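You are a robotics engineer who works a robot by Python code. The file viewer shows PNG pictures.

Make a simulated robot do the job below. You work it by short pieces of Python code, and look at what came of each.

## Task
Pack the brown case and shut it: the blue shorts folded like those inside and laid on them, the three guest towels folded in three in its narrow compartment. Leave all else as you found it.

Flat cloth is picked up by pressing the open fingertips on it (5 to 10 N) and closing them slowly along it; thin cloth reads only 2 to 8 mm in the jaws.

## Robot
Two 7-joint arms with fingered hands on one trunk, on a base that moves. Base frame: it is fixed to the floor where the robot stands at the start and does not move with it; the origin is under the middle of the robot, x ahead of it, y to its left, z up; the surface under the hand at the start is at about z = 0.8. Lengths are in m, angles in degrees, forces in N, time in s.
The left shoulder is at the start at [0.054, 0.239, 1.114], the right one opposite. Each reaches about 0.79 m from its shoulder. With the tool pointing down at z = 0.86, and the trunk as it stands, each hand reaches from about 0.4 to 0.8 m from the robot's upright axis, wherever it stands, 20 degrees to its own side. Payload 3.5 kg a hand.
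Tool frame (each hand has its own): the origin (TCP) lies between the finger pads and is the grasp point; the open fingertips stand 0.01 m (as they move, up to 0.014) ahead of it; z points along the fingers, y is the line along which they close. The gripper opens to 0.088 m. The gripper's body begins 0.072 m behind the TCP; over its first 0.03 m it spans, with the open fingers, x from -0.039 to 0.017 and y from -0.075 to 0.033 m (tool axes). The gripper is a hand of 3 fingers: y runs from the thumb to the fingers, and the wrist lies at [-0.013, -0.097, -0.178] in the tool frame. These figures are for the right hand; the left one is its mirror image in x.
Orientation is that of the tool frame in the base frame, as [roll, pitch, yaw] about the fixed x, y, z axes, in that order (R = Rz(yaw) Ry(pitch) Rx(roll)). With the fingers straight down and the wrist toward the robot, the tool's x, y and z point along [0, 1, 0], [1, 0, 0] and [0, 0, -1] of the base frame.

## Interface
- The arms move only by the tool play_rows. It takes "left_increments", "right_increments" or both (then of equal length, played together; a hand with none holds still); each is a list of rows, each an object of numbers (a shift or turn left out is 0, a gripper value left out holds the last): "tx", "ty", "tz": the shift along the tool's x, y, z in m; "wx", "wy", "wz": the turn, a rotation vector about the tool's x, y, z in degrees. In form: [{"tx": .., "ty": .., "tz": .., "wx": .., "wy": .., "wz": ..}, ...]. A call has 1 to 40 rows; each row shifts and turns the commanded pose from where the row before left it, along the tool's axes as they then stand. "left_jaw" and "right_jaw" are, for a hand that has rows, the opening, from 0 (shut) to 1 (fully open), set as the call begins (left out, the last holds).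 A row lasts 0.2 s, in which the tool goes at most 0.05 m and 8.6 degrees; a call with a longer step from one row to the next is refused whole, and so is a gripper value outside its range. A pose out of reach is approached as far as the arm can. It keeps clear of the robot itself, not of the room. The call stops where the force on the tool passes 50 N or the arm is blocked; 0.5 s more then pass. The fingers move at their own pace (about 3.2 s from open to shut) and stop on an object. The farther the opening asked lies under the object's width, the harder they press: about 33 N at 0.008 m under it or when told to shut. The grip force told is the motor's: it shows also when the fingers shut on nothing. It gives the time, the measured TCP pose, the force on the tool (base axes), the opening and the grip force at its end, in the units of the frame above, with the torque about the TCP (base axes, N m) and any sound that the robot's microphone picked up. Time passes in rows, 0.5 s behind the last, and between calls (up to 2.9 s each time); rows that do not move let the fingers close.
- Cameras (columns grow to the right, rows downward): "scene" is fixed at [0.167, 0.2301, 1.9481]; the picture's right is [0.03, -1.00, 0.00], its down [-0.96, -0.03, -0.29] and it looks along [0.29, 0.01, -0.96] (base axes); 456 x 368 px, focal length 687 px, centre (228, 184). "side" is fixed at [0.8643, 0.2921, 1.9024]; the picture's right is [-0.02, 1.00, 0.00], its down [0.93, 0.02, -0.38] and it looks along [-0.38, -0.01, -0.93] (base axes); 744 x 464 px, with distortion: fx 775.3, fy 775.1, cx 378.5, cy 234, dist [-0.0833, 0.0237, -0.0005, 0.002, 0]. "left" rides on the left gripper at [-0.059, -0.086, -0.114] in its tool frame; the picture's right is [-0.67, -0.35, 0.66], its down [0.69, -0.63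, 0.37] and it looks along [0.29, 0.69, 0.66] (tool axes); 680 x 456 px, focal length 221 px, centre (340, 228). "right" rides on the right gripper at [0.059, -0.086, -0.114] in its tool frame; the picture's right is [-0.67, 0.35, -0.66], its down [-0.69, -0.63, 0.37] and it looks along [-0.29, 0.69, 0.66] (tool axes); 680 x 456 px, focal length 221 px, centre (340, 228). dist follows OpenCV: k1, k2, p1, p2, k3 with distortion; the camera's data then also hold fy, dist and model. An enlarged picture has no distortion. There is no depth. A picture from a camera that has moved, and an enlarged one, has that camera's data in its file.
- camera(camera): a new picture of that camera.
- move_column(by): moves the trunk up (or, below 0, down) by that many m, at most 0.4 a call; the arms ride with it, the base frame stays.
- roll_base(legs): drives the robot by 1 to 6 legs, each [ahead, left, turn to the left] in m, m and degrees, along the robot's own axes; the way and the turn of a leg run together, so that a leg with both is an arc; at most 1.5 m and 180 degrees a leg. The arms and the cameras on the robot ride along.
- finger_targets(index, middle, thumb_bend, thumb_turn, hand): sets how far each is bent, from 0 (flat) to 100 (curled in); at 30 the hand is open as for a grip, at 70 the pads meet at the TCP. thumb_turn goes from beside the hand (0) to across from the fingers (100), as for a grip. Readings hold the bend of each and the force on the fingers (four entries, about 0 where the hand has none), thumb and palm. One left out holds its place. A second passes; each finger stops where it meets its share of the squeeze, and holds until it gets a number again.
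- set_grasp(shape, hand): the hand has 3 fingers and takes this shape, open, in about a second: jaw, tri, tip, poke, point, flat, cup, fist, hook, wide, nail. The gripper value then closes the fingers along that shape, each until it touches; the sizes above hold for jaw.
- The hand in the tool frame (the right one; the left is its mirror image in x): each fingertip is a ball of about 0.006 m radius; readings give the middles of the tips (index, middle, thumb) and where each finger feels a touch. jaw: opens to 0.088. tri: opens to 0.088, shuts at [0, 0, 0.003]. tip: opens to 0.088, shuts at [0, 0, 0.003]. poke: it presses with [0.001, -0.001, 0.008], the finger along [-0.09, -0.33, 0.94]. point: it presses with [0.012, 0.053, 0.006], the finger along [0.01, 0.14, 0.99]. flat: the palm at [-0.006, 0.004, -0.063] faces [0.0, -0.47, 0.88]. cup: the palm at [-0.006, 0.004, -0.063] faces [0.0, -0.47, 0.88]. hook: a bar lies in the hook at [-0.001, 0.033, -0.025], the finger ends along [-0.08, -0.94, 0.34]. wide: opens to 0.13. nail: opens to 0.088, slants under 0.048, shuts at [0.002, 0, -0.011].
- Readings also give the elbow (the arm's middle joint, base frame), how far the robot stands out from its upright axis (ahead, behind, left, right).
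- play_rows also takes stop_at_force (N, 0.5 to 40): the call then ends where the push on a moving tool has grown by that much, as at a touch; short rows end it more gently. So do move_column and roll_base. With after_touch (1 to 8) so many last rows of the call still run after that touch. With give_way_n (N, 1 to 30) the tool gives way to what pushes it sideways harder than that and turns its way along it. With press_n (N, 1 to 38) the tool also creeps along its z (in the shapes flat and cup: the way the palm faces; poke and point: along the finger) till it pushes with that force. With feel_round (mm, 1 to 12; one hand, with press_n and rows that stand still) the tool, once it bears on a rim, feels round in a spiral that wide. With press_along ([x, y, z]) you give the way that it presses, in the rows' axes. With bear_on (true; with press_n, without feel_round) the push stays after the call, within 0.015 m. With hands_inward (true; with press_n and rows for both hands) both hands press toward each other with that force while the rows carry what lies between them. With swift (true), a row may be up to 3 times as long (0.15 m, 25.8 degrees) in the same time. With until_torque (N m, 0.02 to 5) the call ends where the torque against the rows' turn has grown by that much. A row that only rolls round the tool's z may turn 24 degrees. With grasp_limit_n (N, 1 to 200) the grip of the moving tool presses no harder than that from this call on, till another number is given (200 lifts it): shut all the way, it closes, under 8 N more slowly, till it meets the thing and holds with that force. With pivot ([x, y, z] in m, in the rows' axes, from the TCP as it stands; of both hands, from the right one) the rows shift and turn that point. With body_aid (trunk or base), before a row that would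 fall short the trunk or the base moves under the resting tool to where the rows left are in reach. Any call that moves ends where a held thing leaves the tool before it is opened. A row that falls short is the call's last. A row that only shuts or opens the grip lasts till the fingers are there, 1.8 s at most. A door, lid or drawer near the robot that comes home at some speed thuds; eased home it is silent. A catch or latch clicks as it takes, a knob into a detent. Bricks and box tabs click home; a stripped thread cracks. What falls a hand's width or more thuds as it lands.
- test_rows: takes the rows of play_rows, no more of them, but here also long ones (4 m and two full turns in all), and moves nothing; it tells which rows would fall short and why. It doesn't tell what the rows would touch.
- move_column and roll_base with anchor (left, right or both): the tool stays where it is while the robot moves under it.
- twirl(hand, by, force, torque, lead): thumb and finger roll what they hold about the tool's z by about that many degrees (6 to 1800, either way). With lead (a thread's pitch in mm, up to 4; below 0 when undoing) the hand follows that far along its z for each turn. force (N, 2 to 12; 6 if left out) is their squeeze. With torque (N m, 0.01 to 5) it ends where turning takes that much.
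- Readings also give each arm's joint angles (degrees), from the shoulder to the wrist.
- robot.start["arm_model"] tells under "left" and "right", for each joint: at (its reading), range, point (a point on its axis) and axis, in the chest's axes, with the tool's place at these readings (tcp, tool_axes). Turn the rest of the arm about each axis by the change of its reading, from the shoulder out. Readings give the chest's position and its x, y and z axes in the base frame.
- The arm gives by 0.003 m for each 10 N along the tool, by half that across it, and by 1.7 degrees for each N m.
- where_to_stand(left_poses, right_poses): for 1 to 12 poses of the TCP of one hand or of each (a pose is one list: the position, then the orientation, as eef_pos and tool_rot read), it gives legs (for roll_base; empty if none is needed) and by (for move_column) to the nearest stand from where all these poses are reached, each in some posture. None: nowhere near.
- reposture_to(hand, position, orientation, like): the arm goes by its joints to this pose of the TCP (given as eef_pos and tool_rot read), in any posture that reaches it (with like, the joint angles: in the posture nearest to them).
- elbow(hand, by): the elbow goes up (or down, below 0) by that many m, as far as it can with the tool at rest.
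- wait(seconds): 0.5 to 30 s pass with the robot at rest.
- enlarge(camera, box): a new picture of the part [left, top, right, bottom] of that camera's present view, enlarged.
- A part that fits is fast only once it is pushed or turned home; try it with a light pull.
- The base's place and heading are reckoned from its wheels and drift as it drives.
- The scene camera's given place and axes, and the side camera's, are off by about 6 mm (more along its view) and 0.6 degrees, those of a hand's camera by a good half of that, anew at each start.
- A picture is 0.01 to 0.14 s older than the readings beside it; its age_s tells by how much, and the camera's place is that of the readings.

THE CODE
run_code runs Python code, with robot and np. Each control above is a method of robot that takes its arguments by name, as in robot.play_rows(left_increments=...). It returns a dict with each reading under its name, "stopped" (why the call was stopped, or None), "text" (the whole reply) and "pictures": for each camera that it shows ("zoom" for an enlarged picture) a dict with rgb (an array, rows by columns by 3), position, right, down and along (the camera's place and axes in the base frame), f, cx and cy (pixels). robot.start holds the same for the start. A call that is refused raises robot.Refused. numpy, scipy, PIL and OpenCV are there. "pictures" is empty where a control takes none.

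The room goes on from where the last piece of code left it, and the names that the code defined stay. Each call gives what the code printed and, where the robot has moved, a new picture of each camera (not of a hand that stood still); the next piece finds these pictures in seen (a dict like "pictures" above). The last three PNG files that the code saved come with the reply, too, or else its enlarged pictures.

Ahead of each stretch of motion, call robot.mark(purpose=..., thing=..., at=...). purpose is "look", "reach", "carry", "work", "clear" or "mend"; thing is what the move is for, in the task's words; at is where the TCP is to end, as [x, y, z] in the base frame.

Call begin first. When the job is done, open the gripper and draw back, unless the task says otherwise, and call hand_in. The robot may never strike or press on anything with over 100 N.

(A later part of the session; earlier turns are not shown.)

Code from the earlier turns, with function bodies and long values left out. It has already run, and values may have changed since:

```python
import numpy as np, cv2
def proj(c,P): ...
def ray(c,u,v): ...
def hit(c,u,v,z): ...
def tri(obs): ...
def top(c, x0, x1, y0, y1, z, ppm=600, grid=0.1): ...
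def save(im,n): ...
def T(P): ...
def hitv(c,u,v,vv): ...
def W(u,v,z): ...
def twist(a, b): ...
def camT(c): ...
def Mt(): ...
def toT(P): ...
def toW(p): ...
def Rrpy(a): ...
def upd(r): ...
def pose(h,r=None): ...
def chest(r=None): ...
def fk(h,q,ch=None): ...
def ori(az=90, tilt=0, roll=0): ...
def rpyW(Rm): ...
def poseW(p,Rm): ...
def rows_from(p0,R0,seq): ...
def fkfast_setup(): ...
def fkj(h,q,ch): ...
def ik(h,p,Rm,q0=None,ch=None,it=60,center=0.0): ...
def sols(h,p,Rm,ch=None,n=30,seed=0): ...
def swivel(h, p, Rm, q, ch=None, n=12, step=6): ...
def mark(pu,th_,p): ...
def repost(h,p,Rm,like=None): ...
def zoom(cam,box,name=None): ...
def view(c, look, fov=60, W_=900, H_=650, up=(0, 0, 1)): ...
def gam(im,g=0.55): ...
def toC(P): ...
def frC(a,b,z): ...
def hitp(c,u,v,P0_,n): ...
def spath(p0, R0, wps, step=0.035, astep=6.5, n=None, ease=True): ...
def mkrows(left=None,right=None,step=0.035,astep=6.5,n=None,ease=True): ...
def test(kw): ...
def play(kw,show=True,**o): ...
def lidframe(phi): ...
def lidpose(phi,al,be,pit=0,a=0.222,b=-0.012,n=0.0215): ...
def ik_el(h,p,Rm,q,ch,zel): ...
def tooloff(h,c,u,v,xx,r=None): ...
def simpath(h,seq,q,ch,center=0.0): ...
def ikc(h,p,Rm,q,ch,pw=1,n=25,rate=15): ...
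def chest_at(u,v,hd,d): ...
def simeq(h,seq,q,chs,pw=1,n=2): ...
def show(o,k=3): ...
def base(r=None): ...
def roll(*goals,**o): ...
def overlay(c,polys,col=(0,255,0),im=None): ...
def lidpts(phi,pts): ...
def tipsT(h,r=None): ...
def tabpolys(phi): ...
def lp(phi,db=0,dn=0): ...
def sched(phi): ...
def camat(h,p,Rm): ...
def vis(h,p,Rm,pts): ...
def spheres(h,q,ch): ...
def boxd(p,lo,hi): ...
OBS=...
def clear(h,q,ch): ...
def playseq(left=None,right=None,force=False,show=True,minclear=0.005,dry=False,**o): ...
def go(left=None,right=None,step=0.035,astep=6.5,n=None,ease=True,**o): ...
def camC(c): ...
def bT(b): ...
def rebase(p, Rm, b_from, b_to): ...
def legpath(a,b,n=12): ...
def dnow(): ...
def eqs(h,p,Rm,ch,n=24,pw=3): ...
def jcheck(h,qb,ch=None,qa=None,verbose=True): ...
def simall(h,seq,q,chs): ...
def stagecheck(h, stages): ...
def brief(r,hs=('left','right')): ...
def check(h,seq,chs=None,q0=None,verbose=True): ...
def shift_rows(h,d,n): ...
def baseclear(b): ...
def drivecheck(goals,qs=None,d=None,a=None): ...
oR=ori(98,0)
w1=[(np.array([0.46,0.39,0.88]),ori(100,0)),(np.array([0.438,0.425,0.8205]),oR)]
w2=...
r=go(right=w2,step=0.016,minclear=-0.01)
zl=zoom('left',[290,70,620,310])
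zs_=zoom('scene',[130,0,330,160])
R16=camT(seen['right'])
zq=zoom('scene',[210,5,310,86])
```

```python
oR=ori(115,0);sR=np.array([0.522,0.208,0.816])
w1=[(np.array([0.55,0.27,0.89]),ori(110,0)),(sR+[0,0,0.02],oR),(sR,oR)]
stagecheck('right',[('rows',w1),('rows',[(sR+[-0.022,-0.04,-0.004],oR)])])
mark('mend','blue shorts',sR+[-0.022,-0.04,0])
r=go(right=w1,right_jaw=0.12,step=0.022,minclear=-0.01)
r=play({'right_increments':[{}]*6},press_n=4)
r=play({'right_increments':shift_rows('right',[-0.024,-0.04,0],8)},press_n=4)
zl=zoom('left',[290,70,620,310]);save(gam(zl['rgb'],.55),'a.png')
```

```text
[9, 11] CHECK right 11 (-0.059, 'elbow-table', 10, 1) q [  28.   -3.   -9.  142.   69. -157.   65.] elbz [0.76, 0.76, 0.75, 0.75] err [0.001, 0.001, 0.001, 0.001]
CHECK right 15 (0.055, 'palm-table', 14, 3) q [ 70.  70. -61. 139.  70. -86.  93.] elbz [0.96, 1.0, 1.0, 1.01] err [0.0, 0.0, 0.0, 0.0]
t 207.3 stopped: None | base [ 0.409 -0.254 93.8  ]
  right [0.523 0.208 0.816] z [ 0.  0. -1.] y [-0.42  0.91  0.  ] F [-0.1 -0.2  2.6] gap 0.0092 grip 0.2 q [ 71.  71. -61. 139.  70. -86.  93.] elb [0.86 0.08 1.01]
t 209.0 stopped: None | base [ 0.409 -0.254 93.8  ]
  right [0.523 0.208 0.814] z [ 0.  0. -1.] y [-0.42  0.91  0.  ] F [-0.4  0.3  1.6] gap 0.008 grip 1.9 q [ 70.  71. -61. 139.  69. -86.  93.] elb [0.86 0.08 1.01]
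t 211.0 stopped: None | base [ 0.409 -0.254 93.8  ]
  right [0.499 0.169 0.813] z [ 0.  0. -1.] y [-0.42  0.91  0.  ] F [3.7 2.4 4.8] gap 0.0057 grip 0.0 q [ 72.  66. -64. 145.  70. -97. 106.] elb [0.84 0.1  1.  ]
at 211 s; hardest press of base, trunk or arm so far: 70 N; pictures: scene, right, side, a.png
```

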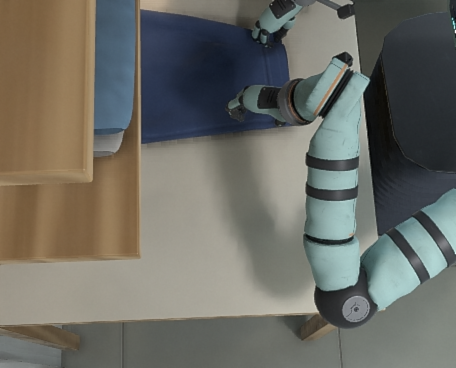

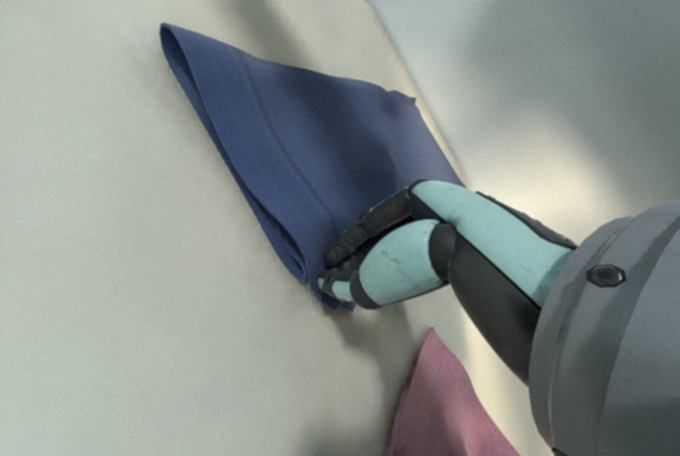

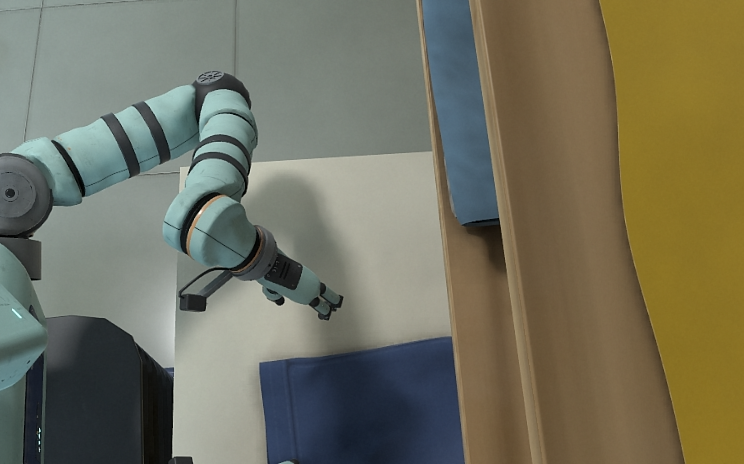

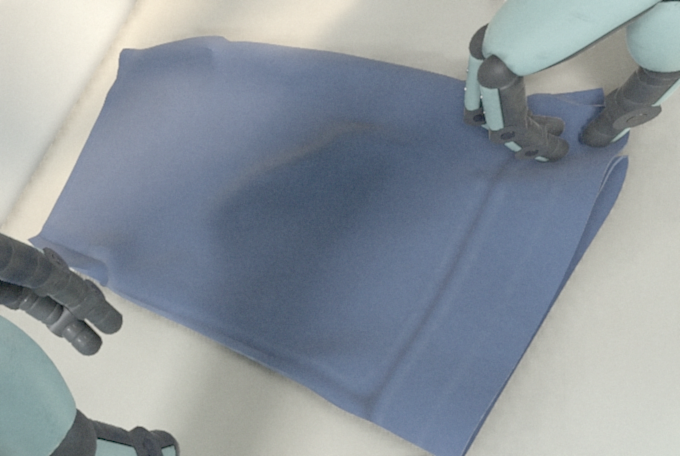

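```python
import inspect
print(base(),dnow())
print(pose('left'),pose('right'))
print(OBS)
```

```text
(np.float64(0.4090577753009507), np.float64(-0.2536763025310739), np.float64(93.8)) -0.06
(array([0.292, 0.205, 0.952]), array([[-0.953,  0.304,  0.003],
       [ 0.304,  0.953, -0.001],
       [-0.003,  0.   , -1.   ]])) (array([0.499, 0.169, 0.813]), array([[-0.906, -0.423,  0.001],
       [-0.423,  0.906,  0.002],
       [-0.002,  0.002, -1.   ]]))
{'table': ([-0.02, 0.0, 0.68], [1.62, 0.76, 0.803]), 'side': ([1.03, -0.75, 0], [1.65, 0.02, 0.785]), 'shelf': ([-0.04, 0.32, 1.345], [1.62, 0.76, 1.8]), 'wall': ([-2, 0.715, 0], [3, 1, 3]), 'wall2': ([1.6, -2, 0], [2, 1, 3]), 'br1': ([1.13, 0.45, 1.33], [1.16, 0.76, 1.35]), 'door': ([-1.3, 0.71, 0], [0, 1, 2.1]), 'handle': ([-0.36, 0.665, 0.98], [-0.18, 0.75, 1.07]), 'br0': ([0.0, 0.68, 1.23], [1.6, 0.76, 1.35])}
at 211 s; hardest press of base, trunk or arm so far: 70 N; pictures: none, as the robot has not moved
```

```python
pics={}
for c in ['scene','side','left','right']:
    r=robot.camera(camera=c)
    pics[c]=r['pictures'][c]
from PIL import Image
def cat(ims,n):
    H=max(i.shape[0] for i in ims)
    out=np.zeros((H,sum(i.shape[1] for i in ims),3),np.uint8);x=0
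    for i in ims:
        out[:i.shape[0],x:x+i.shape[1]]=i;x+=i.shape[1]
    Image.fromarray(out).save(n)
cat([pics['scene']['rgb'],pics['side']['rgb']],'a.png')
cat([pics['left']['rgb'],pics['right']['rgb']],'b.png')
import dis
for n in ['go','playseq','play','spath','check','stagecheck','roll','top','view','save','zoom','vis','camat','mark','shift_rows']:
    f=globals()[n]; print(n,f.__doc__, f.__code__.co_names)
```

```text
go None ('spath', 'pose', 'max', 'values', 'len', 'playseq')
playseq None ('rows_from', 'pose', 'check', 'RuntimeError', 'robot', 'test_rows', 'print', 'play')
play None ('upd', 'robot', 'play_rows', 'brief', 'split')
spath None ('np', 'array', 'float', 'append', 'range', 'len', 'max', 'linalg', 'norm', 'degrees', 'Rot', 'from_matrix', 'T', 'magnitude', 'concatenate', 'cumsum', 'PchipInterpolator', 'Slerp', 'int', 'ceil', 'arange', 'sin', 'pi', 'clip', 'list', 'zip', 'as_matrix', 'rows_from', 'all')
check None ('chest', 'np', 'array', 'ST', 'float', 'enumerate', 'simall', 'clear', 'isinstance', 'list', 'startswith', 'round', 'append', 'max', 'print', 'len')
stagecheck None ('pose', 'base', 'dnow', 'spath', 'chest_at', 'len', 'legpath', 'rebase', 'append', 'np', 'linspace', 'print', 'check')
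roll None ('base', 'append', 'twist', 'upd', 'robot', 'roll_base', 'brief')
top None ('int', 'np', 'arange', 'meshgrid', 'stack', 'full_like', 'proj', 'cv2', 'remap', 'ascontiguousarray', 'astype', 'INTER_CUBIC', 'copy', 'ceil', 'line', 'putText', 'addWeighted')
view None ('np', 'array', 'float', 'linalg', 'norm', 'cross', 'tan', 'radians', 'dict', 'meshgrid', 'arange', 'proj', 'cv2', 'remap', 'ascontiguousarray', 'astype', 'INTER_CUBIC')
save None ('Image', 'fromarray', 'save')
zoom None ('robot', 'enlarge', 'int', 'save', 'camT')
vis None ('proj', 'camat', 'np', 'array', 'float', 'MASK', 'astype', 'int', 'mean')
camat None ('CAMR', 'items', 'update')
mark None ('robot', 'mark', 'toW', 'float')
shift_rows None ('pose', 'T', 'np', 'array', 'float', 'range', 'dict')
at 211 s; hardest press of base, trunk or arm so far: 70 N; pictures: a.png, b.png
```

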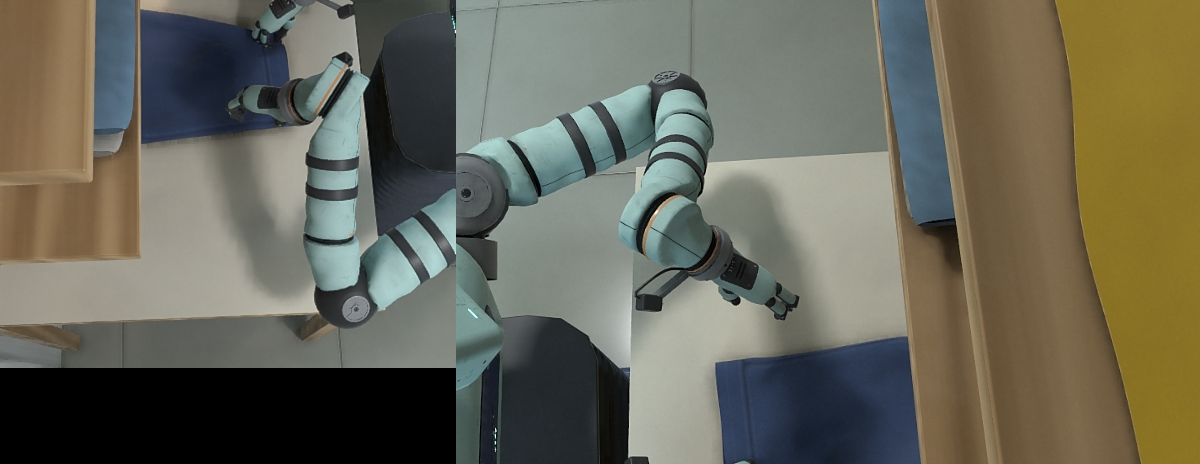

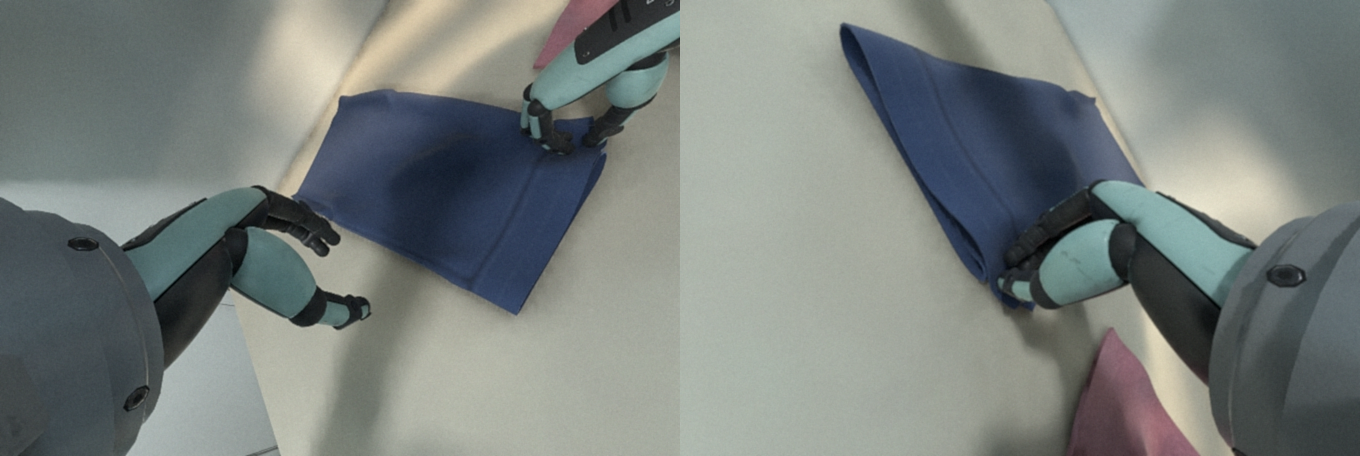

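```python
from scipy.spatial.transform import Rotation as Rot
def Ru(a): return Rot.from_euler('x',a,degrees=True).as_matrix()
print((Ru(30)@ori(90,0)).round(2), ori(90,30).round(2))
AM=robot.start['arm_model']
print([j['range'] for j in AM['right']['joints']] if 'joints' in AM['right'] else AM['right'].keys())
def best(h,p,R,b,d,k=3):
    ch=chest_at(b[0],b[1],b[2],d)
    return eqs(h,np.array(p,float),R,ch)
print(best('right',(0.49,0.165,0.813),ori(115,5),(0.41,-0.36,90),-0.06))
print(best('left',(0.345,0.155,0.813),ori(65,5),(0.41,-0.36,90),-0.06))
for vb in (-0.3,-0.36,-0.42):
  for d in (-0.06,0.0):
    print(vb,d,best('right',(0.46,0.25,0.85),Ru(-30)@ori(115,0),(0.39,vb,90),d))
```

```text
[[-1.    0.    0.  ]
 [ 0.    0.87  0.5 ]
 [ 0.    0.5  -0.87]] [[-1.    0.    0.  ]
 [ 0.    0.87  0.5 ]
 [ 0.    0.5  -0.87]]
dict_keys(['at', 'range', 'point', 'axis', 'slides', 'tcp', 'tool_axes', 'P', 'A', 'K', 'K2', 'q0', 'rg', 'Rt'])
[(array([ 66.512,  51.843, -51.966, 121.397,  64.96 , -88.017,  79.536]), array([ 0.818, -0.022,  0.94 ]), np.float64(22.603197417599404)), (array([ 39.779, -14.77 ,   2.646, 119.821, 131.823, 125.872, 117.899]), array([ 0.55 , -0.135,  0.78 ]), np.float64(8.229572337254814)), (array([ 101.521,   60.926,  -94.743,  122.083, -155.809,   62.198, -116.04 ]), array([0.809, 0.007, 1.086]), np.float64(8.19050532924362))]
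[(array([ 67.203,  49.441, -53.121, 122.503,  64.369, -91.131,  83.162]), array([ 0.012, -0.016,  0.937]), np.float64(21.496529092760355)), (array([ 38.231, -14.511,  -1.653, 120.828, 131.155, 125.684, 121.394]), array([ 0.268, -0.142,  0.777]), np.float64(8.489276992101116)), (array([ 103.102,   58.33 ,  -95.947,  123.152, -157.686,   64.627, -112.963]), array([0.024, 0.015, 1.09 ]), np.float64(6.314100157955977))]
-0.3 -0.06 [(array([ 89.485,  46.277, -61.641,  86.886, 117.009, -96.584,  66.47 ]), array([0.74 , 0.093, 1.022]), np.float64(46.991211070834225)), (array([ 107.936,   50.508,  -90.605,   87.22 ,  -94.548,   73.491, -165.553]), array([0.734, 0.094, 1.104]), np.float64(6.44719486670715)), (array([139.598, -20.904, 144.523,  86.233, -63.98 , -89.84 , -27.976]), array([0.404, 0.015, 1.129]), np.float64(2.0958436072501563)), (array([ 140.794,   32.173, -147.321,   86.168,  -18.898,   41.522,  165.807]), array([0.617, 0.07 , 1.226]), np.float64(-0.32149648663198604))]
-0.3 0.0 [(array([ 75.522,  35.817, -55.699,  74.962, 106.316, -95.976,  57.52 ]), array([0.713, 0.062, 1.034]), np.float64(57.68387862340262)), (array([ 122.865,   26.853, -143.941,   74.52 ,  -20.831,   40.397,  164.676]), array([0.612, 0.072, 1.231]), np.float64(3.0590880448888242)), (array([121.814, -20.944, 141.253,  74.58 , -62.241, -83.862, -27.822]), array([0.424, 0.014, 1.149]), np.float64(2.0560944424810295)), (array([ 67.8  , -21.   ,  38.939,  74.506, 101.417, 142.743,  99.131]), array([ 0.484, -0.004,  0.956]), np.float64(2.0)), (array([  68.477,   29.259,  -40.602,   74.585, -150.154,  109.149,  170.   ]), array([0.695, 0.052, 0.994]), np.float64(2.0)), (array([  97.849,   41.733,  -95.28 ,   75.644,  -91.058,   65.61 , -170.   ]), array([0.708, 0.077, 1.138]), np.float64(2.0))]
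-0.36 -0.06 [(array([  88.862,   35.545,  -52.166,   65.701,  113.848, -104.931,   57.034]), array([0.691, 0.046, 1.003]), np.float64(50.15186820619235)), (array([  97.544,  -21.   ,   70.887,   66.018,    3.349, -134.398,   15.965]), array([ 0.454, -0.006,  0.979]), np.float64(2.0)), (array([ 97.69 , -21.   ,  71.162,  65.914,  83.393, 134.201,  96.138]), array([ 0.453, -0.006,  0.979]), np.float64(2.0)), (array([ 116.897,  -21.   ,  108.903,   65.952,  -36.558, -110.991,   -6.715]), array([ 0.433, -0.008,  1.049]), np.float64(2.0)), (array([ 126.192,   35.113, -129.079,   65.657,  -45.5  ,   59.007,  170.   ]), array([0.643, 0.04 , 1.162]), np.float64(2.0)), (array([  88.122,   34.895,  -50.369,   65.598, -134.445,  106.341,  170.   ]), array([0.689, 0.046, 0.999]), np.float64(2.0))]
-0.36 0.0 [(array([  77.528,   21.748,  -39.295,   48.593,   96.663, -103.51 ,   43.62 ]), array([0.644, 0.013, 1.026]), np.float64(44.7481987038745)), (array([  80.793,  -12.362,   50.676,   48.782,   16.132, -121.278,   18.834]), array([ 0.509, -0.018,  1.01 ]), np.float64(10.638038133450763)), (array([ 91.724, -16.892,  80.967,  49.107,  93.858, 110.803, 112.117]), array([ 0.482, -0.018,  1.046]), np.float64(6.108348463620484)), (array([  90.004,   29.987,  -76.563,   49.006, -105.184,   82.45 ,  170.   ]), array([0.66 , 0.025, 1.087]), np.float64(2.0)), (array([ 100.445,   30.022, -103.084,   49.002,  -74.915,   69.272,  170.   ]), array([0.647, 0.029, 1.13 ]), np.float64(2.0))]
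-0.42 -0.06 [(array([  94.541,   16.798,  -24.533,   29.089,   89.489, -111.263,   37.246]), array([ 0.596, -0.006,  1.014]), np.float64(27.08864569619204)), (array([  98.346,   -0.319,   50.994,   29.39 ,   17.489, -118.54 ,   23.257]), array([ 0.54 , -0.017,  1.012]), np.float64(22.681096539997995)), (array([105.285,  -3.327,  82.665,  29.593,  91.567, 111.364, 120.557]), array([ 0.524, -0.019,  1.032]), np.float64(19.67252961097246)), (array([106.246,  25.384, -86.705,  29.662, -92.376,  89.877, 156.314]), array([ 0.611, -0.002,  1.061]), np.float64(15.685753379249064)), (array([ 117.963,   18.875, -145.   ,   28.248, -162.   ,  -79.62 ,   12.393]), array([ 0.579, -0.007,  1.094]), np.float64(2.0))]
-0.42 0.0 []
at 211 s; hardest press of base, trunk or arm so far: 70 N; pictures: none, as the robot has not moved
```

```python
mark('reach','blue shorts',(0.50,0.15,0.86))
p,R=pose('right')
r=go(left=[((0.335,0.15,0.885),ori(65,5))],right=[((0.499,0.169,0.835),R),((0.503,0.165,0.862),ori(115,5))],left_jaw=0.56,minclear=-0.01)
r=roll((0.415,-0.35,90),anchor='both')
print(base(),dnow())
```

```text
CHECK left 4 (-0.063, 'elbow-table', 3, 1) q [  54.   21.  -28.  142.  102. -162.  112.] elbz [0.83, 0.83, 0.83, 0.83] err [0.004, 0.004, 0.004, 0.004]
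Traceback (most recent call last):
  File "code105", line 3, in <module>
    r=go(left=[((0.335,0.15,0.885),ori(65,5))],right=[((0.499,0.169,0.835),R),((0.503,0.165,0.862),ori(115,5))],left_jaw=0.56,minclear=-0.01)
  File "code46", line 30, in go
    return playseq(**seqs,**o)
  File "code46", line 16, in playseq
    if d<minclear and not dry: raise RuntimeError('clearance %s %.3f'%(h,d))
                               ^^^^^^^^^^^^^^^^^^^^^^^^^^^^^^^^^^^^^^^^^^^^^
RuntimeError: clearance left -0.063
at 211 s; hardest press of base, trunk or arm so far: 70 N; pictures: none, as the robot has not moved
```

```python
p,R=pose('right')
pl,Rl=pose('left')
print(stagecheck('right',[('rows',[((0.499,0.169,0.835),R),((0.503,0.165,0.862),ori(115,5))]),('roll',(0.415,-0.35,90)),('rows',[((0.495,0.16,0.815),ori(115,5))])]))
print(stagecheck('left',[('roll',(0.415,-0.35,90)),('rows',[((0.335,0.15,0.86),ori(65,5)),((0.335,0.15,0.815),ori(65,5))])]))
print(stagecheck('left',[('ride',(0.415,-0.35,90)),('rows',[((0.335,0.15,0.86),ori(65,5)),((0.335,0.15,0.815),ori(65,5))])]))
```

```text
[2, 10, 12] CHECK right 12 (-0.102, 'elbow-table', 0, 1) q [  46.   27.  -24.  124.   64. -115.   65.] elbz [0.91, 0.96, 0.78, 0.81] err [0.021, 0.021, 0.021, 0.021]
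(-0.102, [(array([ 60.,  48., -45., 125.,  66., -96.,  79.]), array([ 0.818, -0.024,  0.91 ]), np.float64(0.021)), (array([ 70.,  55., -57., 125.,  65., -86.,  85.]), array([ 0.831, -0.009,  0.962]), np.float64(0.021)), (array([  41.,   10.,  -14.,  123.,   58., -125.,   53.]), array([ 0.673, -0.096,  0.777]), np.float64(0.021)), (array([  46.,   27.,  -24.,  124.,   64., -115.,   65.]), array([ 0.747, -0.065,  0.815]), np.float64(0.021))])
[8, 14] CHECK left 14 (-0.03, 'elbow-table', 12, 2) q [ 63.  51. -50. 127.  65. -93.  83.] elbz [0.91, 0.97, 0.83, 0.93] err [0.0, 0.0, 0.0, 0.0]
(-0.03, [(array([ 60.,  48., -45., 127.,  65., -97.,  81.]), array([ 0.01 , -0.026,  0.91 ]), np.float64(0.0)), (array([ 72.,  57., -60., 127.,  64., -86.,  88.]), array([-0.004, -0.008,  0.973]), np.float64(0.0)), (array([  47.,   32.,  -28.,  126.,   65., -113.,   70.]), array([ 0.063, -0.06 ,  0.828]), np.float64(0.0)), (array([ 63.,  51., -50., 127.,  65., -93.,  83.]), array([ 0.004, -0.02 ,  0.93 ]), np.float64(0.0))])
[8, 13] CHECK left 13 (-0.031, 'elbow-table', 11, 2) q [ 65.  53. -52. 127.  65. -92.  84.] elbz [0.91, 0.98, 0.83, 0.94] err [0.0, 0.0, 0.0, 0.0]
(-0.031, [(array([ 60.,  49., -45., 127.,  65., -97.,  81.]), array([ 0.01 , -0.026,  0.91 ]), np.float64(0.0)), (array([ 73.,  57., -61., 127.,  64., -85.,  88.]), array([-0.005, -0.007,  0.976]), np.float64(0.0)), (array([  47.,   31.,  -28.,  126.,   65., -113.,   69.]), array([ 0.066, -0.062,  0.826]), np.float64(0.0)), (array([ 65.,  53., -52., 127.,  65., -92.,  84.]), array([ 0.001, -0.017,  0.939]), np.float64(0.0))])
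at 211 s; hardest press of base, trunk or arm so far: 70 N; pictures: none, as the robot has not moved
```

```python
for b in [(0.409,-0.254,93.8),(0.415,-0.31,90),(0.415,-0.35,90)]:
  for d in (-0.06,0.0,0.05):
    for h,p_,R_ in [('right',(0.495,0.16,0.815),ori(115,5)),('left',(0.335,0.15,0.815),ori(65,5))]:
        s=best(h,p_,R_,b,d)
        s=[x for x in s if x[0][5]<0 and x[0][2]<20][:1]
        print(b,d,h,[(x[0].round(0),x[1].round(2),round(x[2])) for x in s])
print(chest_at(0.415,-0.31,90,0.05)[0],chest_at(0.415,-0.31,90,0.0)[0],chest_at(0.415,-0.31,90,-0.06)[0])
```

```text
(0.409, -0.254, 93.8) -0.06 right []
(0.409, -0.254, 93.8) -0.06 left [(array([  66.,   48.,  -59.,  142.,   65., -108.,  102.]), array([-0.01,  0.06,  0.93]), 2)]
(0.409, -0.254, 93.8) 0.0 right [(array([  28.,   40.,  -37.,  136.,   48., -101.,   73.]), array([ 0.8 , -0.04,  0.88]), 8)]
(0.409, -0.254, 93.8) 0.0 left [(array([  37.,   33.,  -46.,  130.,   48., -101.,   73.]), array([ 0.03, -0.05,  0.88]), 14)]
(0.409, -0.254, 93.8) 0.05 right [(array([ 23.,  39., -43., 124.,  38., -85.,  66.]), array([ 0.8 , -0.07,  0.94]), 20)]
(0.409, -0.254, 93.8) 0.05 left [(array([ 30.,  32., -50., 119.,  39., -85.,  65.]), array([ 0.03, -0.09,  0.93]), 25)]
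(0.415, -0.31, 90) -0.06 right [(array([ 64.,  54., -53., 133.,  65., -96.,  90.]), array([0.83, 0.02, 0.94]), 11)]
(0.415, -0.31, 90) -0.06 left [(array([ 63.,  54., -53., 135.,  65., -98.,  92.]), array([-0.  ,  0.02,  0.94]), 9)]
(0.415, -0.31, 90) 0.0 right [(array([ 42.,  40., -44., 121.,  51., -91.,  70.]), array([ 0.81, -0.06,  0.92]), 23)]
(0.415, -0.31, 90) 0.0 left [(array([ 41.,  40., -44., 123.,  51., -92.,  71.]), array([ 0.02, -0.06,  0.91]), 21)]
(0.415, -0.31, 90) 0.05 right [(array([ 37.,  37., -49., 110.,  43., -77.,  63.]), array([ 0.8 , -0.09,  0.96]), 34)]
(0.415, -0.31, 90) 0.05 left [(array([ 35.,  37., -48., 112.,  42., -78.,  64.]), array([ 0.03, -0.1 ,  0.96]), 32)]
(0.415, -0.35, 90) -0.06 right [(array([ 66.,  53., -52., 125.,  65., -90.,  83.]), array([ 0.83, -0.01,  0.94]), 19)]
(0.415, -0.35, 90) -0.06 left [(array([ 66.,  53., -53., 127.,  65., -91.,  84.]), array([ 0.  , -0.02,  0.94]), 17)]
(0.415, -0.35, 90) 0.0 right [(array([ 52.,  44., -51., 113.,  53., -81.,  70.]), array([ 0.81, -0.06,  0.96]), 31)]
(0.415, -0.35, 90) 0.0 left [(array([ 51.,  44., -51., 115.,  53., -82.,  71.]), array([ 0.02, -0.07,  0.95]), 29)]
(0.415, -0.35, 90) 0.05 right [(array([ 42.,  36., -50., 101.,  45., -72.,  59.]), array([ 0.79, -0.1 ,  0.98]), 43)]
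(0.415, -0.35, 90) 0.05 left [(array([ 41.,  36., -49., 104.,  45., -73.,  60.]), array([ 0.04, -0.11,  0.97]), 40)]
[ 0.413 -0.307  1.168] [ 0.413 -0.284  1.115] [ 0.413 -0.255  1.048]
at 211 s; hardest press of base, trunk or arm so far: 70 N; pictures: none, as the robot has not moved
```

```python
mark('reach','blue shorts',(0.50,0.16,0.86))
p,R=pose('right')
r=go(right=[((0.499,0.17,0.835),R),((0.502,0.172,0.862),R)],minclear=-0.02)
r=upd(robot.move_column(by=float(0.04-dnow()),anchor='both'));brief(r)
print(base(),dnow())
```

```text
CHECK right 2 (-0.109, 'elbow-table', 0, 1) q [  47.   29.  -19.  142.  107. -162.  110.] elbz [0.82, 0.82, 0.82, 0.82] err [0.007, 0.007, 0.007, 0.007]
Traceback (most recent call last):
  File "code108", line 3, in <module>
    r=go(right=[((0.499,0.17,0.835),R),((0.502,0.172,0.862),R)],minclear=-0.02)
  File "code46", line 30, in go
    return playseq(**seqs,**o)
  File "code46", line 16, in playseq
    if d<minclear and not dry: raise RuntimeError('clearance %s %.3f'%(h,d))
                               ^^^^^^^^^^^^^^^^^^^^^^^^^^^^^^^^^^^^^^^^^^^^^
RuntimeError: clearance right -0.109
at 211 s; hardest press of base, trunk or arm so far: 70 N; pictures: none, as the robot has not moved
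```

```python
mark('reach','blue shorts',(0.50,0.17,0.91))
r=upd(robot.move_column(by=float(0.04-dnow()),anchor='left'));brief(r)
print(base(),dnow())
```

```text
t 213.4 stopped: None | base [ 0.409 -0.254 93.8  ]
  left [0.292 0.205 0.951] z [ 0. -0. -1.] y [0.3  0.95 0.  ] F [1.9 2.3 1.1] gap 0.0449 grip 0.1 q [  49.   34.  -32.  124.   78. -121.   82.] elb [0.03 0.   0.98]
  right [0.499 0.168 0.911] z [ 0.  0. -1.] y [-0.42  0.91  0.  ] F [ 0.5  0.2 -0.6] gap 0.0088 grip 0.0 q [  52.   55.  -50.  136.   69. -100.   91.] elb [0.83 0.04 1.04]
(np.float64(0.4090577753009507), np.float64(-0.2536763025310739), np.float64(93.8)) 0.04000000000000001
at 213 s; hardest press of base, trunk or arm so far: 70 N; pictures: scene, right, side
```

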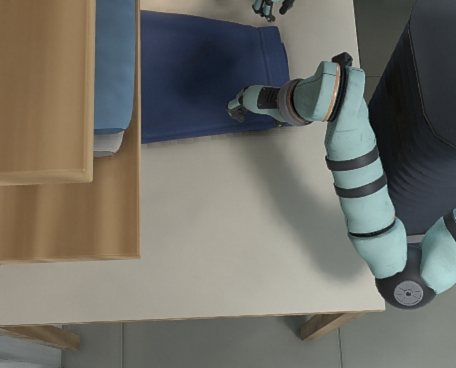

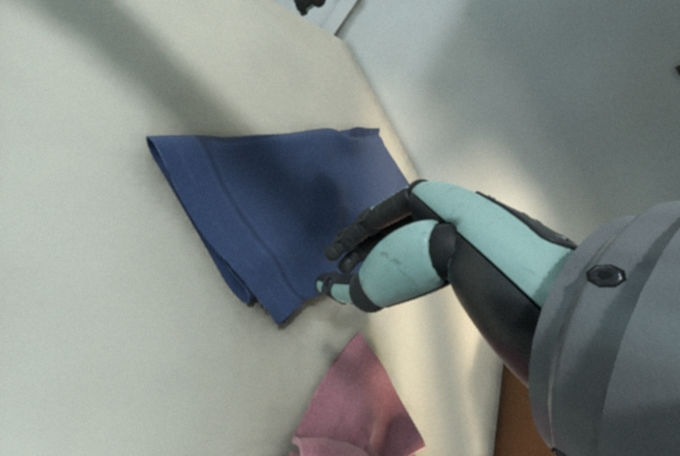

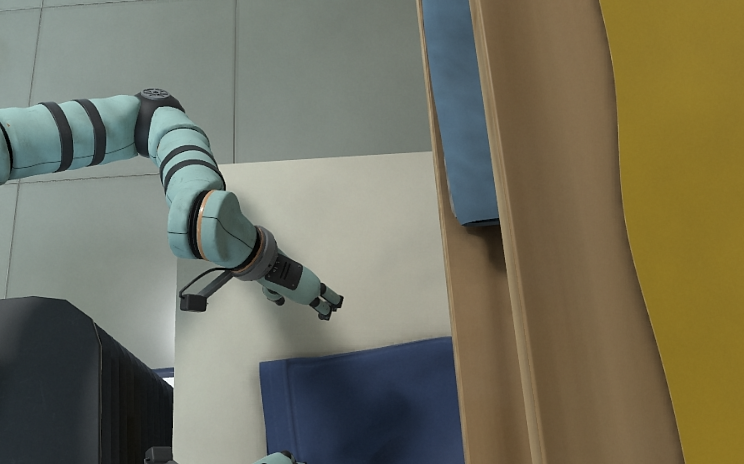

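```python
cr=zoom('right',[130,110,400,350],'zr.png')
cl=zoom('left',[280,60,640,340],'zl.png')
t1=top(cr,0.28,0.60,0.08,0.36,0.808,ppm=2000,grid=0.05)
t2=top(cl,0.28,0.60,0.08,0.36,0.808,ppm=2000,grid=0.05)
cat([t1,t2],'t.png')
```

```text
at 213 s; hardest press of base, trunk or arm so far: 70 N; pictures: zr.png, zl.png, t.png
```

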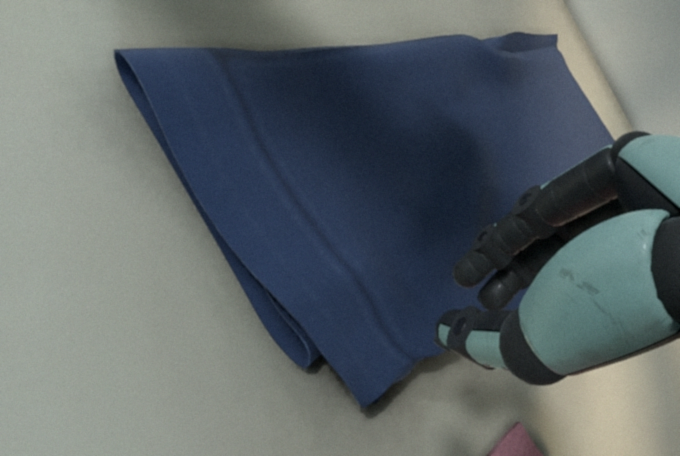

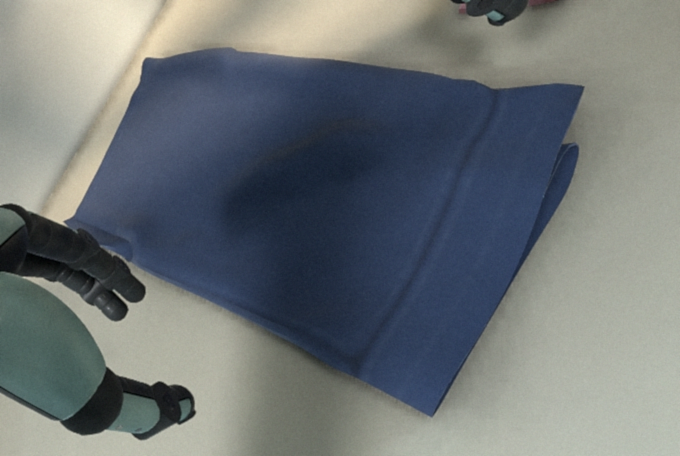

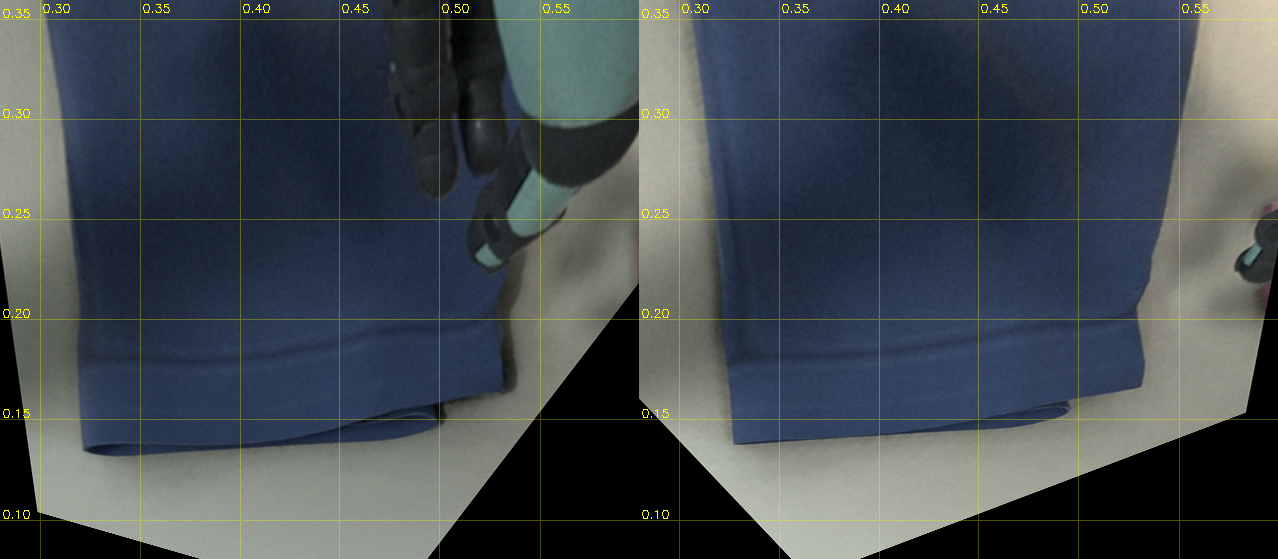

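```python
print(tipsT('left'),pose('left'))
def pinchpose(th,fi,z,tilt):
    th=np.array(th);fi=np.array(fi);d=fi-th
    az=np.degrees(np.arctan2(d[1],d[0]));sep=np.linalg.norm(d)
    R=ori(az,tilt);m=(th+fi)/2-0.008*R[:2,2]
    return np.array([m[0],m[1],z]),R,(sep-0.013)/0.087,az
PL,RL,JL,azl=pinchpose((0.327,0.122),(0.353,0.179),0.829,5)
PR,RR,JR,azr=pinchpose((0.491,0.133),(0.472,0.192),0.829,5)
print(PL,JL,azl,PR,JR,azr)
r=go(left=[(PL+[-0.005,0,0.04],RL),(PL,RL)],right=[(PR+[0.002,0,0.03],RR),(PR,RR)],dry=True)
r=go(left=[(PL+[-0.005,0,0.04],RL),(PL,RL),(PL+0.025*RL[:,1]-[0,0,0.01],RL)],right=[(PR+[0.002,0,0.03],RR),(PR,RR),(PR+0.025*RR[:,1]-[0,0,0.01],RR)],dry=True)
print(r)
```

```text
[array([0.305, 0.23 , 0.948]), array([0.292, 0.236, 0.949]), array([0.283, 0.177, 0.948])] (array([0.292, 0.205, 0.951]), array([[-0.953,  0.304,  0.003],
       [ 0.304,  0.953, -0.001],
       [-0.003,  0.   , -1.   ]]))
[0.34  0.15  0.829] 0.5706875911575671 65.48035731180926 [0.482 0.162 0.829] 0.5630329755085857 107.85031830221686
CHECK left 5 (0.043, 'elbow-table', 3, 2) q [ 33.  32. -49. 125.  43. -93.  70.] elbz [0.9, 0.94, 0.91, 0.92] err [0.0, 0.0, 0.0, 0.0]
CHECK right 5 (0.037, 'elbow-table', 4, 1) q [ 40.  46. -58. 130.  43. -98.  96.] elbz [0.88, 0.93, 0.98, 0.97] err [0.0, 0.0, 0.0, 0.0]
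CHECK left 6 (0.038, 'elbow-table', 5, 2) q [ 36.  30. -49. 119.  42. -90.  68.] elbz [0.9, 0.94, 0.92, 0.92] err [0.0, 0.0, 0.0, 0.0]
CHECK right 6 (0.029, 'elbow-table', 5, 1) q [ 42.  44. -58. 124.  42. -94.  92.] elbz [0.88, 0.92, 0.98, 0.97] err [0.0, 0.0, 0.0, 0.0]
None
at 213 s; hardest press of base, trunk or arm so far: 70 N; pictures: scene, side
```

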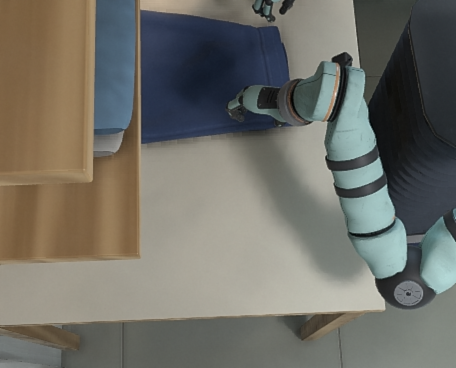

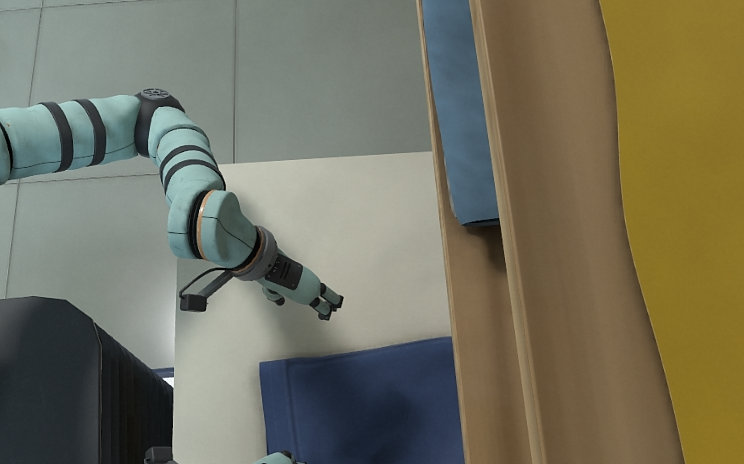

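```python
PL[2]=PR[2]=0.824
mark('reach','blue shorts',PR)
r=go(left=[(PL+[-0.005,0,0.04],RL),(PL,RL)],right=[(PR+[0.002,0,0.03],RR),(PR,RR)],left_jaw=0.57,right_jaw=0.57)
print(tipsT('left'),tipsT('right'))
cr=zoom('right',[200,180,420,380],'zr.png')
cl=zoom('left',[260,180,480,380],'zl.png')
cat([cl['rgb'],cr['rgb']],'t.png')
```

```text
CHECK left 6 (0.043, 'elbow-table', 4, 2) q [ 33.  33. -49. 124.  42. -92.  70.] elbz [0.9, 0.94, 0.91, 0.92] err [0.0, 0.0, 0.0, 0.0]
CHECK right 6 (0.033, 'elbow-table', 5, 1) q [ 39.  45. -58. 129.  42. -97.  95.] elbz [0.87, 0.92, 0.98, 0.97] err [0.0, 0.0, 0.0, 0.0]
t 215.1 stopped: None | base [ 0.409 -0.254 93.8  ]
  left [0.339 0.149 0.825] z [ 0.04  0.08 -1.  ] y [0.41 0.91 0.09] F [0.6 0.1 0.5] gap 0.0493 grip 0.0 q [ 32.  31. -48. 124.  42. -93.  68.] elb [ 0.04 -0.08  0.92]
  right [0.481 0.161 0.824] z [-0.02  0.08 -1.  ] y [-0.31  0.95  0.08] F [-0.2  0.1  3. ] gap 0.05 grip 0.0 q [ 41.  46. -60. 129.  42. -96.  97.] elb [0.81 0.01 0.98]
[array([0.357, 0.176, 0.825]), array([0.344, 0.181, 0.824]), array([0.325, 0.12 , 0.818])] [array([0.467, 0.188, 0.822]), array([0.48 , 0.194, 0.824]), array([0.491, 0.132, 0.819])]
at 215 s; hardest press of base, trunk or arm so far: 70 N; pictures: scene, right, left, side, zr.png, zl.png, t.png
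```

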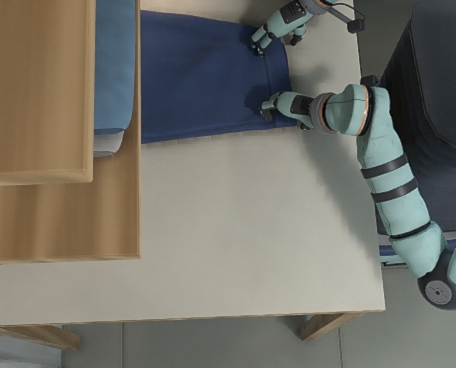

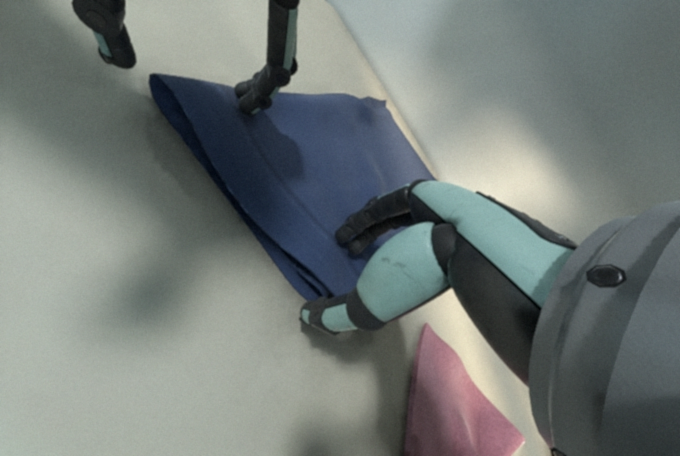

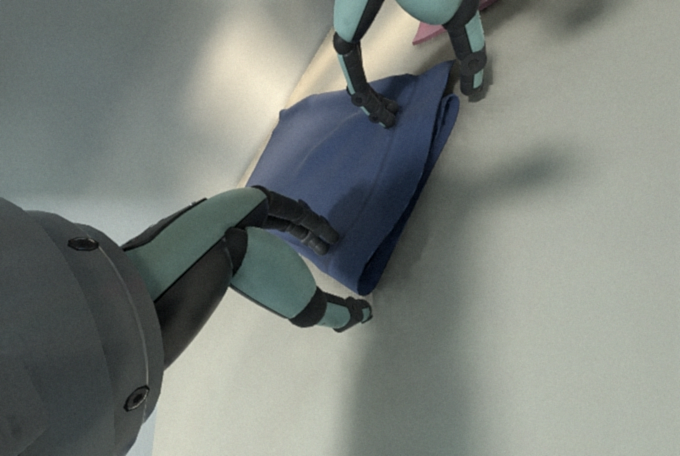

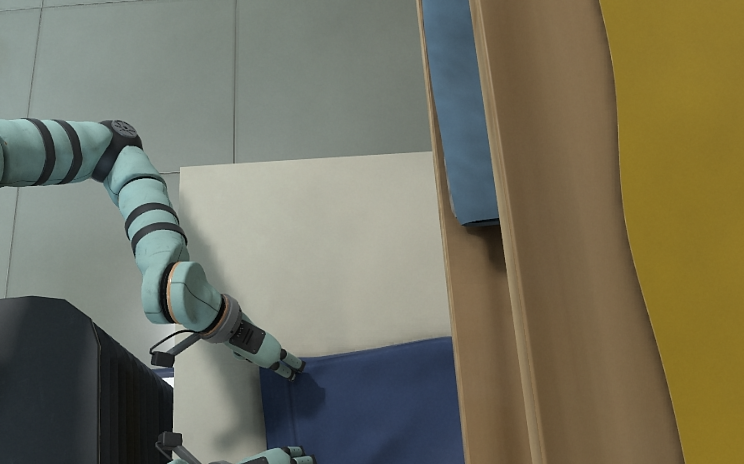

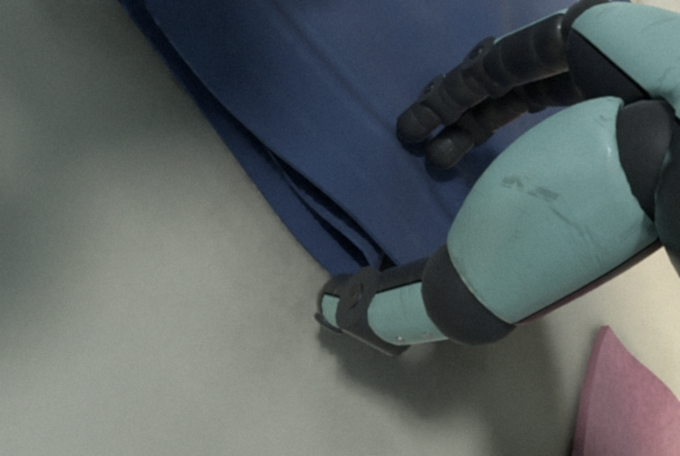

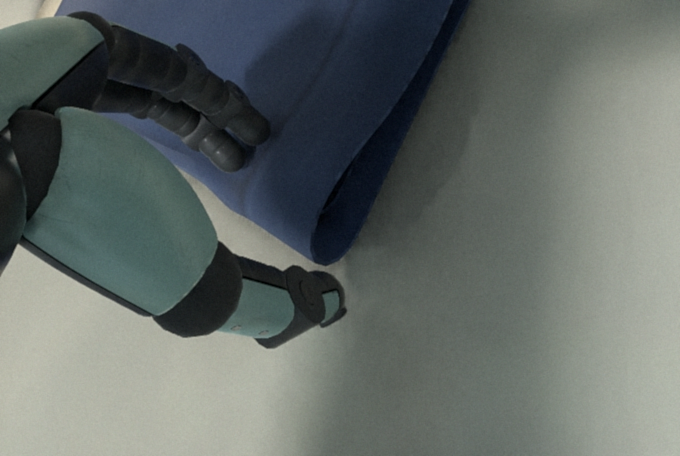

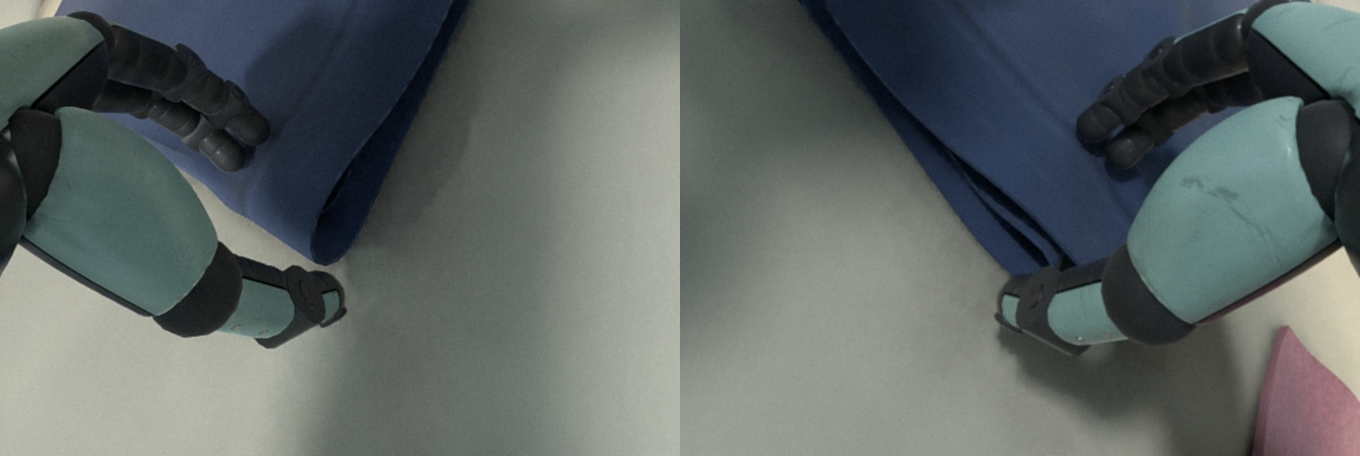

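```python
mark('work','blue shorts',(0.475,0.18,0.813))
L=shift_rows('left',(0.007,0.001,-0.006),2)+[dict(tx=0.0)]*8
Rr=shift_rows('right',(-0.005,0.0,-0.006),2)+[dict(tx=0.0)]*8
r=play(dict(left_increments=L,right_increments=Rr),press_n=8)
print(tipsT('left'),tipsT('right'))
print([k for k in r.keys()])
```

```text
t 217.6 stopped: None | base [ 0.409 -0.254 93.8  ]
  left [0.347 0.15  0.813] z [ 0.04  0.08 -1.  ] y [0.41 0.91 0.09] F [-0.1  1.5  7.8] gap 0.0508 grip 0.0 q [ 31.  30. -49. 122.  39. -91.  68.] elb [ 0.04 -0.08  0.91]
  right [0.476 0.161 0.813] z [-0.02  0.08 -1.  ] y [-0.31  0.95  0.08] F [ 0.2 -0.7  6.2] gap 0.0504 grip 0.1 q [ 41.  45. -62. 127.  40. -94.  96.] elb [0.81 0.01 0.97]
[array([0.365, 0.177, 0.811]), array([0.35 , 0.183, 0.813]), array([0.334, 0.121, 0.808])] [array([0.461, 0.189, 0.812]), array([0.476, 0.194, 0.812]), array([0.486, 0.132, 0.807])]
['stopped', 'text', 'time', 'left_eef_pos', 'left_tool_rot', 'left_force', 'left_mean force', 'left_ft_torque', 'left_finger_gap', 'left_finger_force', 'left_shape', 'left_bend', 'left_finger forces', 'left_fingertips', 'left_touch', 'left_joint angles', 'left_elbow', 'right_eef_pos', 'right_tool_rot', 'right_force', 'right_mean force', 'right_ft_torque', 'right_finger_gap', 'right_finger_force', 'right_shape', 'right_bend', 'right_finger forces', 'right_fingertips', 'right_touch', 'right_joint angles', 'right_elbow', "left joints allow a turn about the tool's z of", "right joints allow a turn about the tool's z of", 'trunk travel left (down, up)', 'robot x, y, heading', 'stands out', 'chest position', 'chest axes', 'hardest press of base, trunk or arm so far', 'stops so far', 'pictures']
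at 218 s; hardest press of base, trunk or arm so far: 70 N; pictures: scene, right, left, side
```

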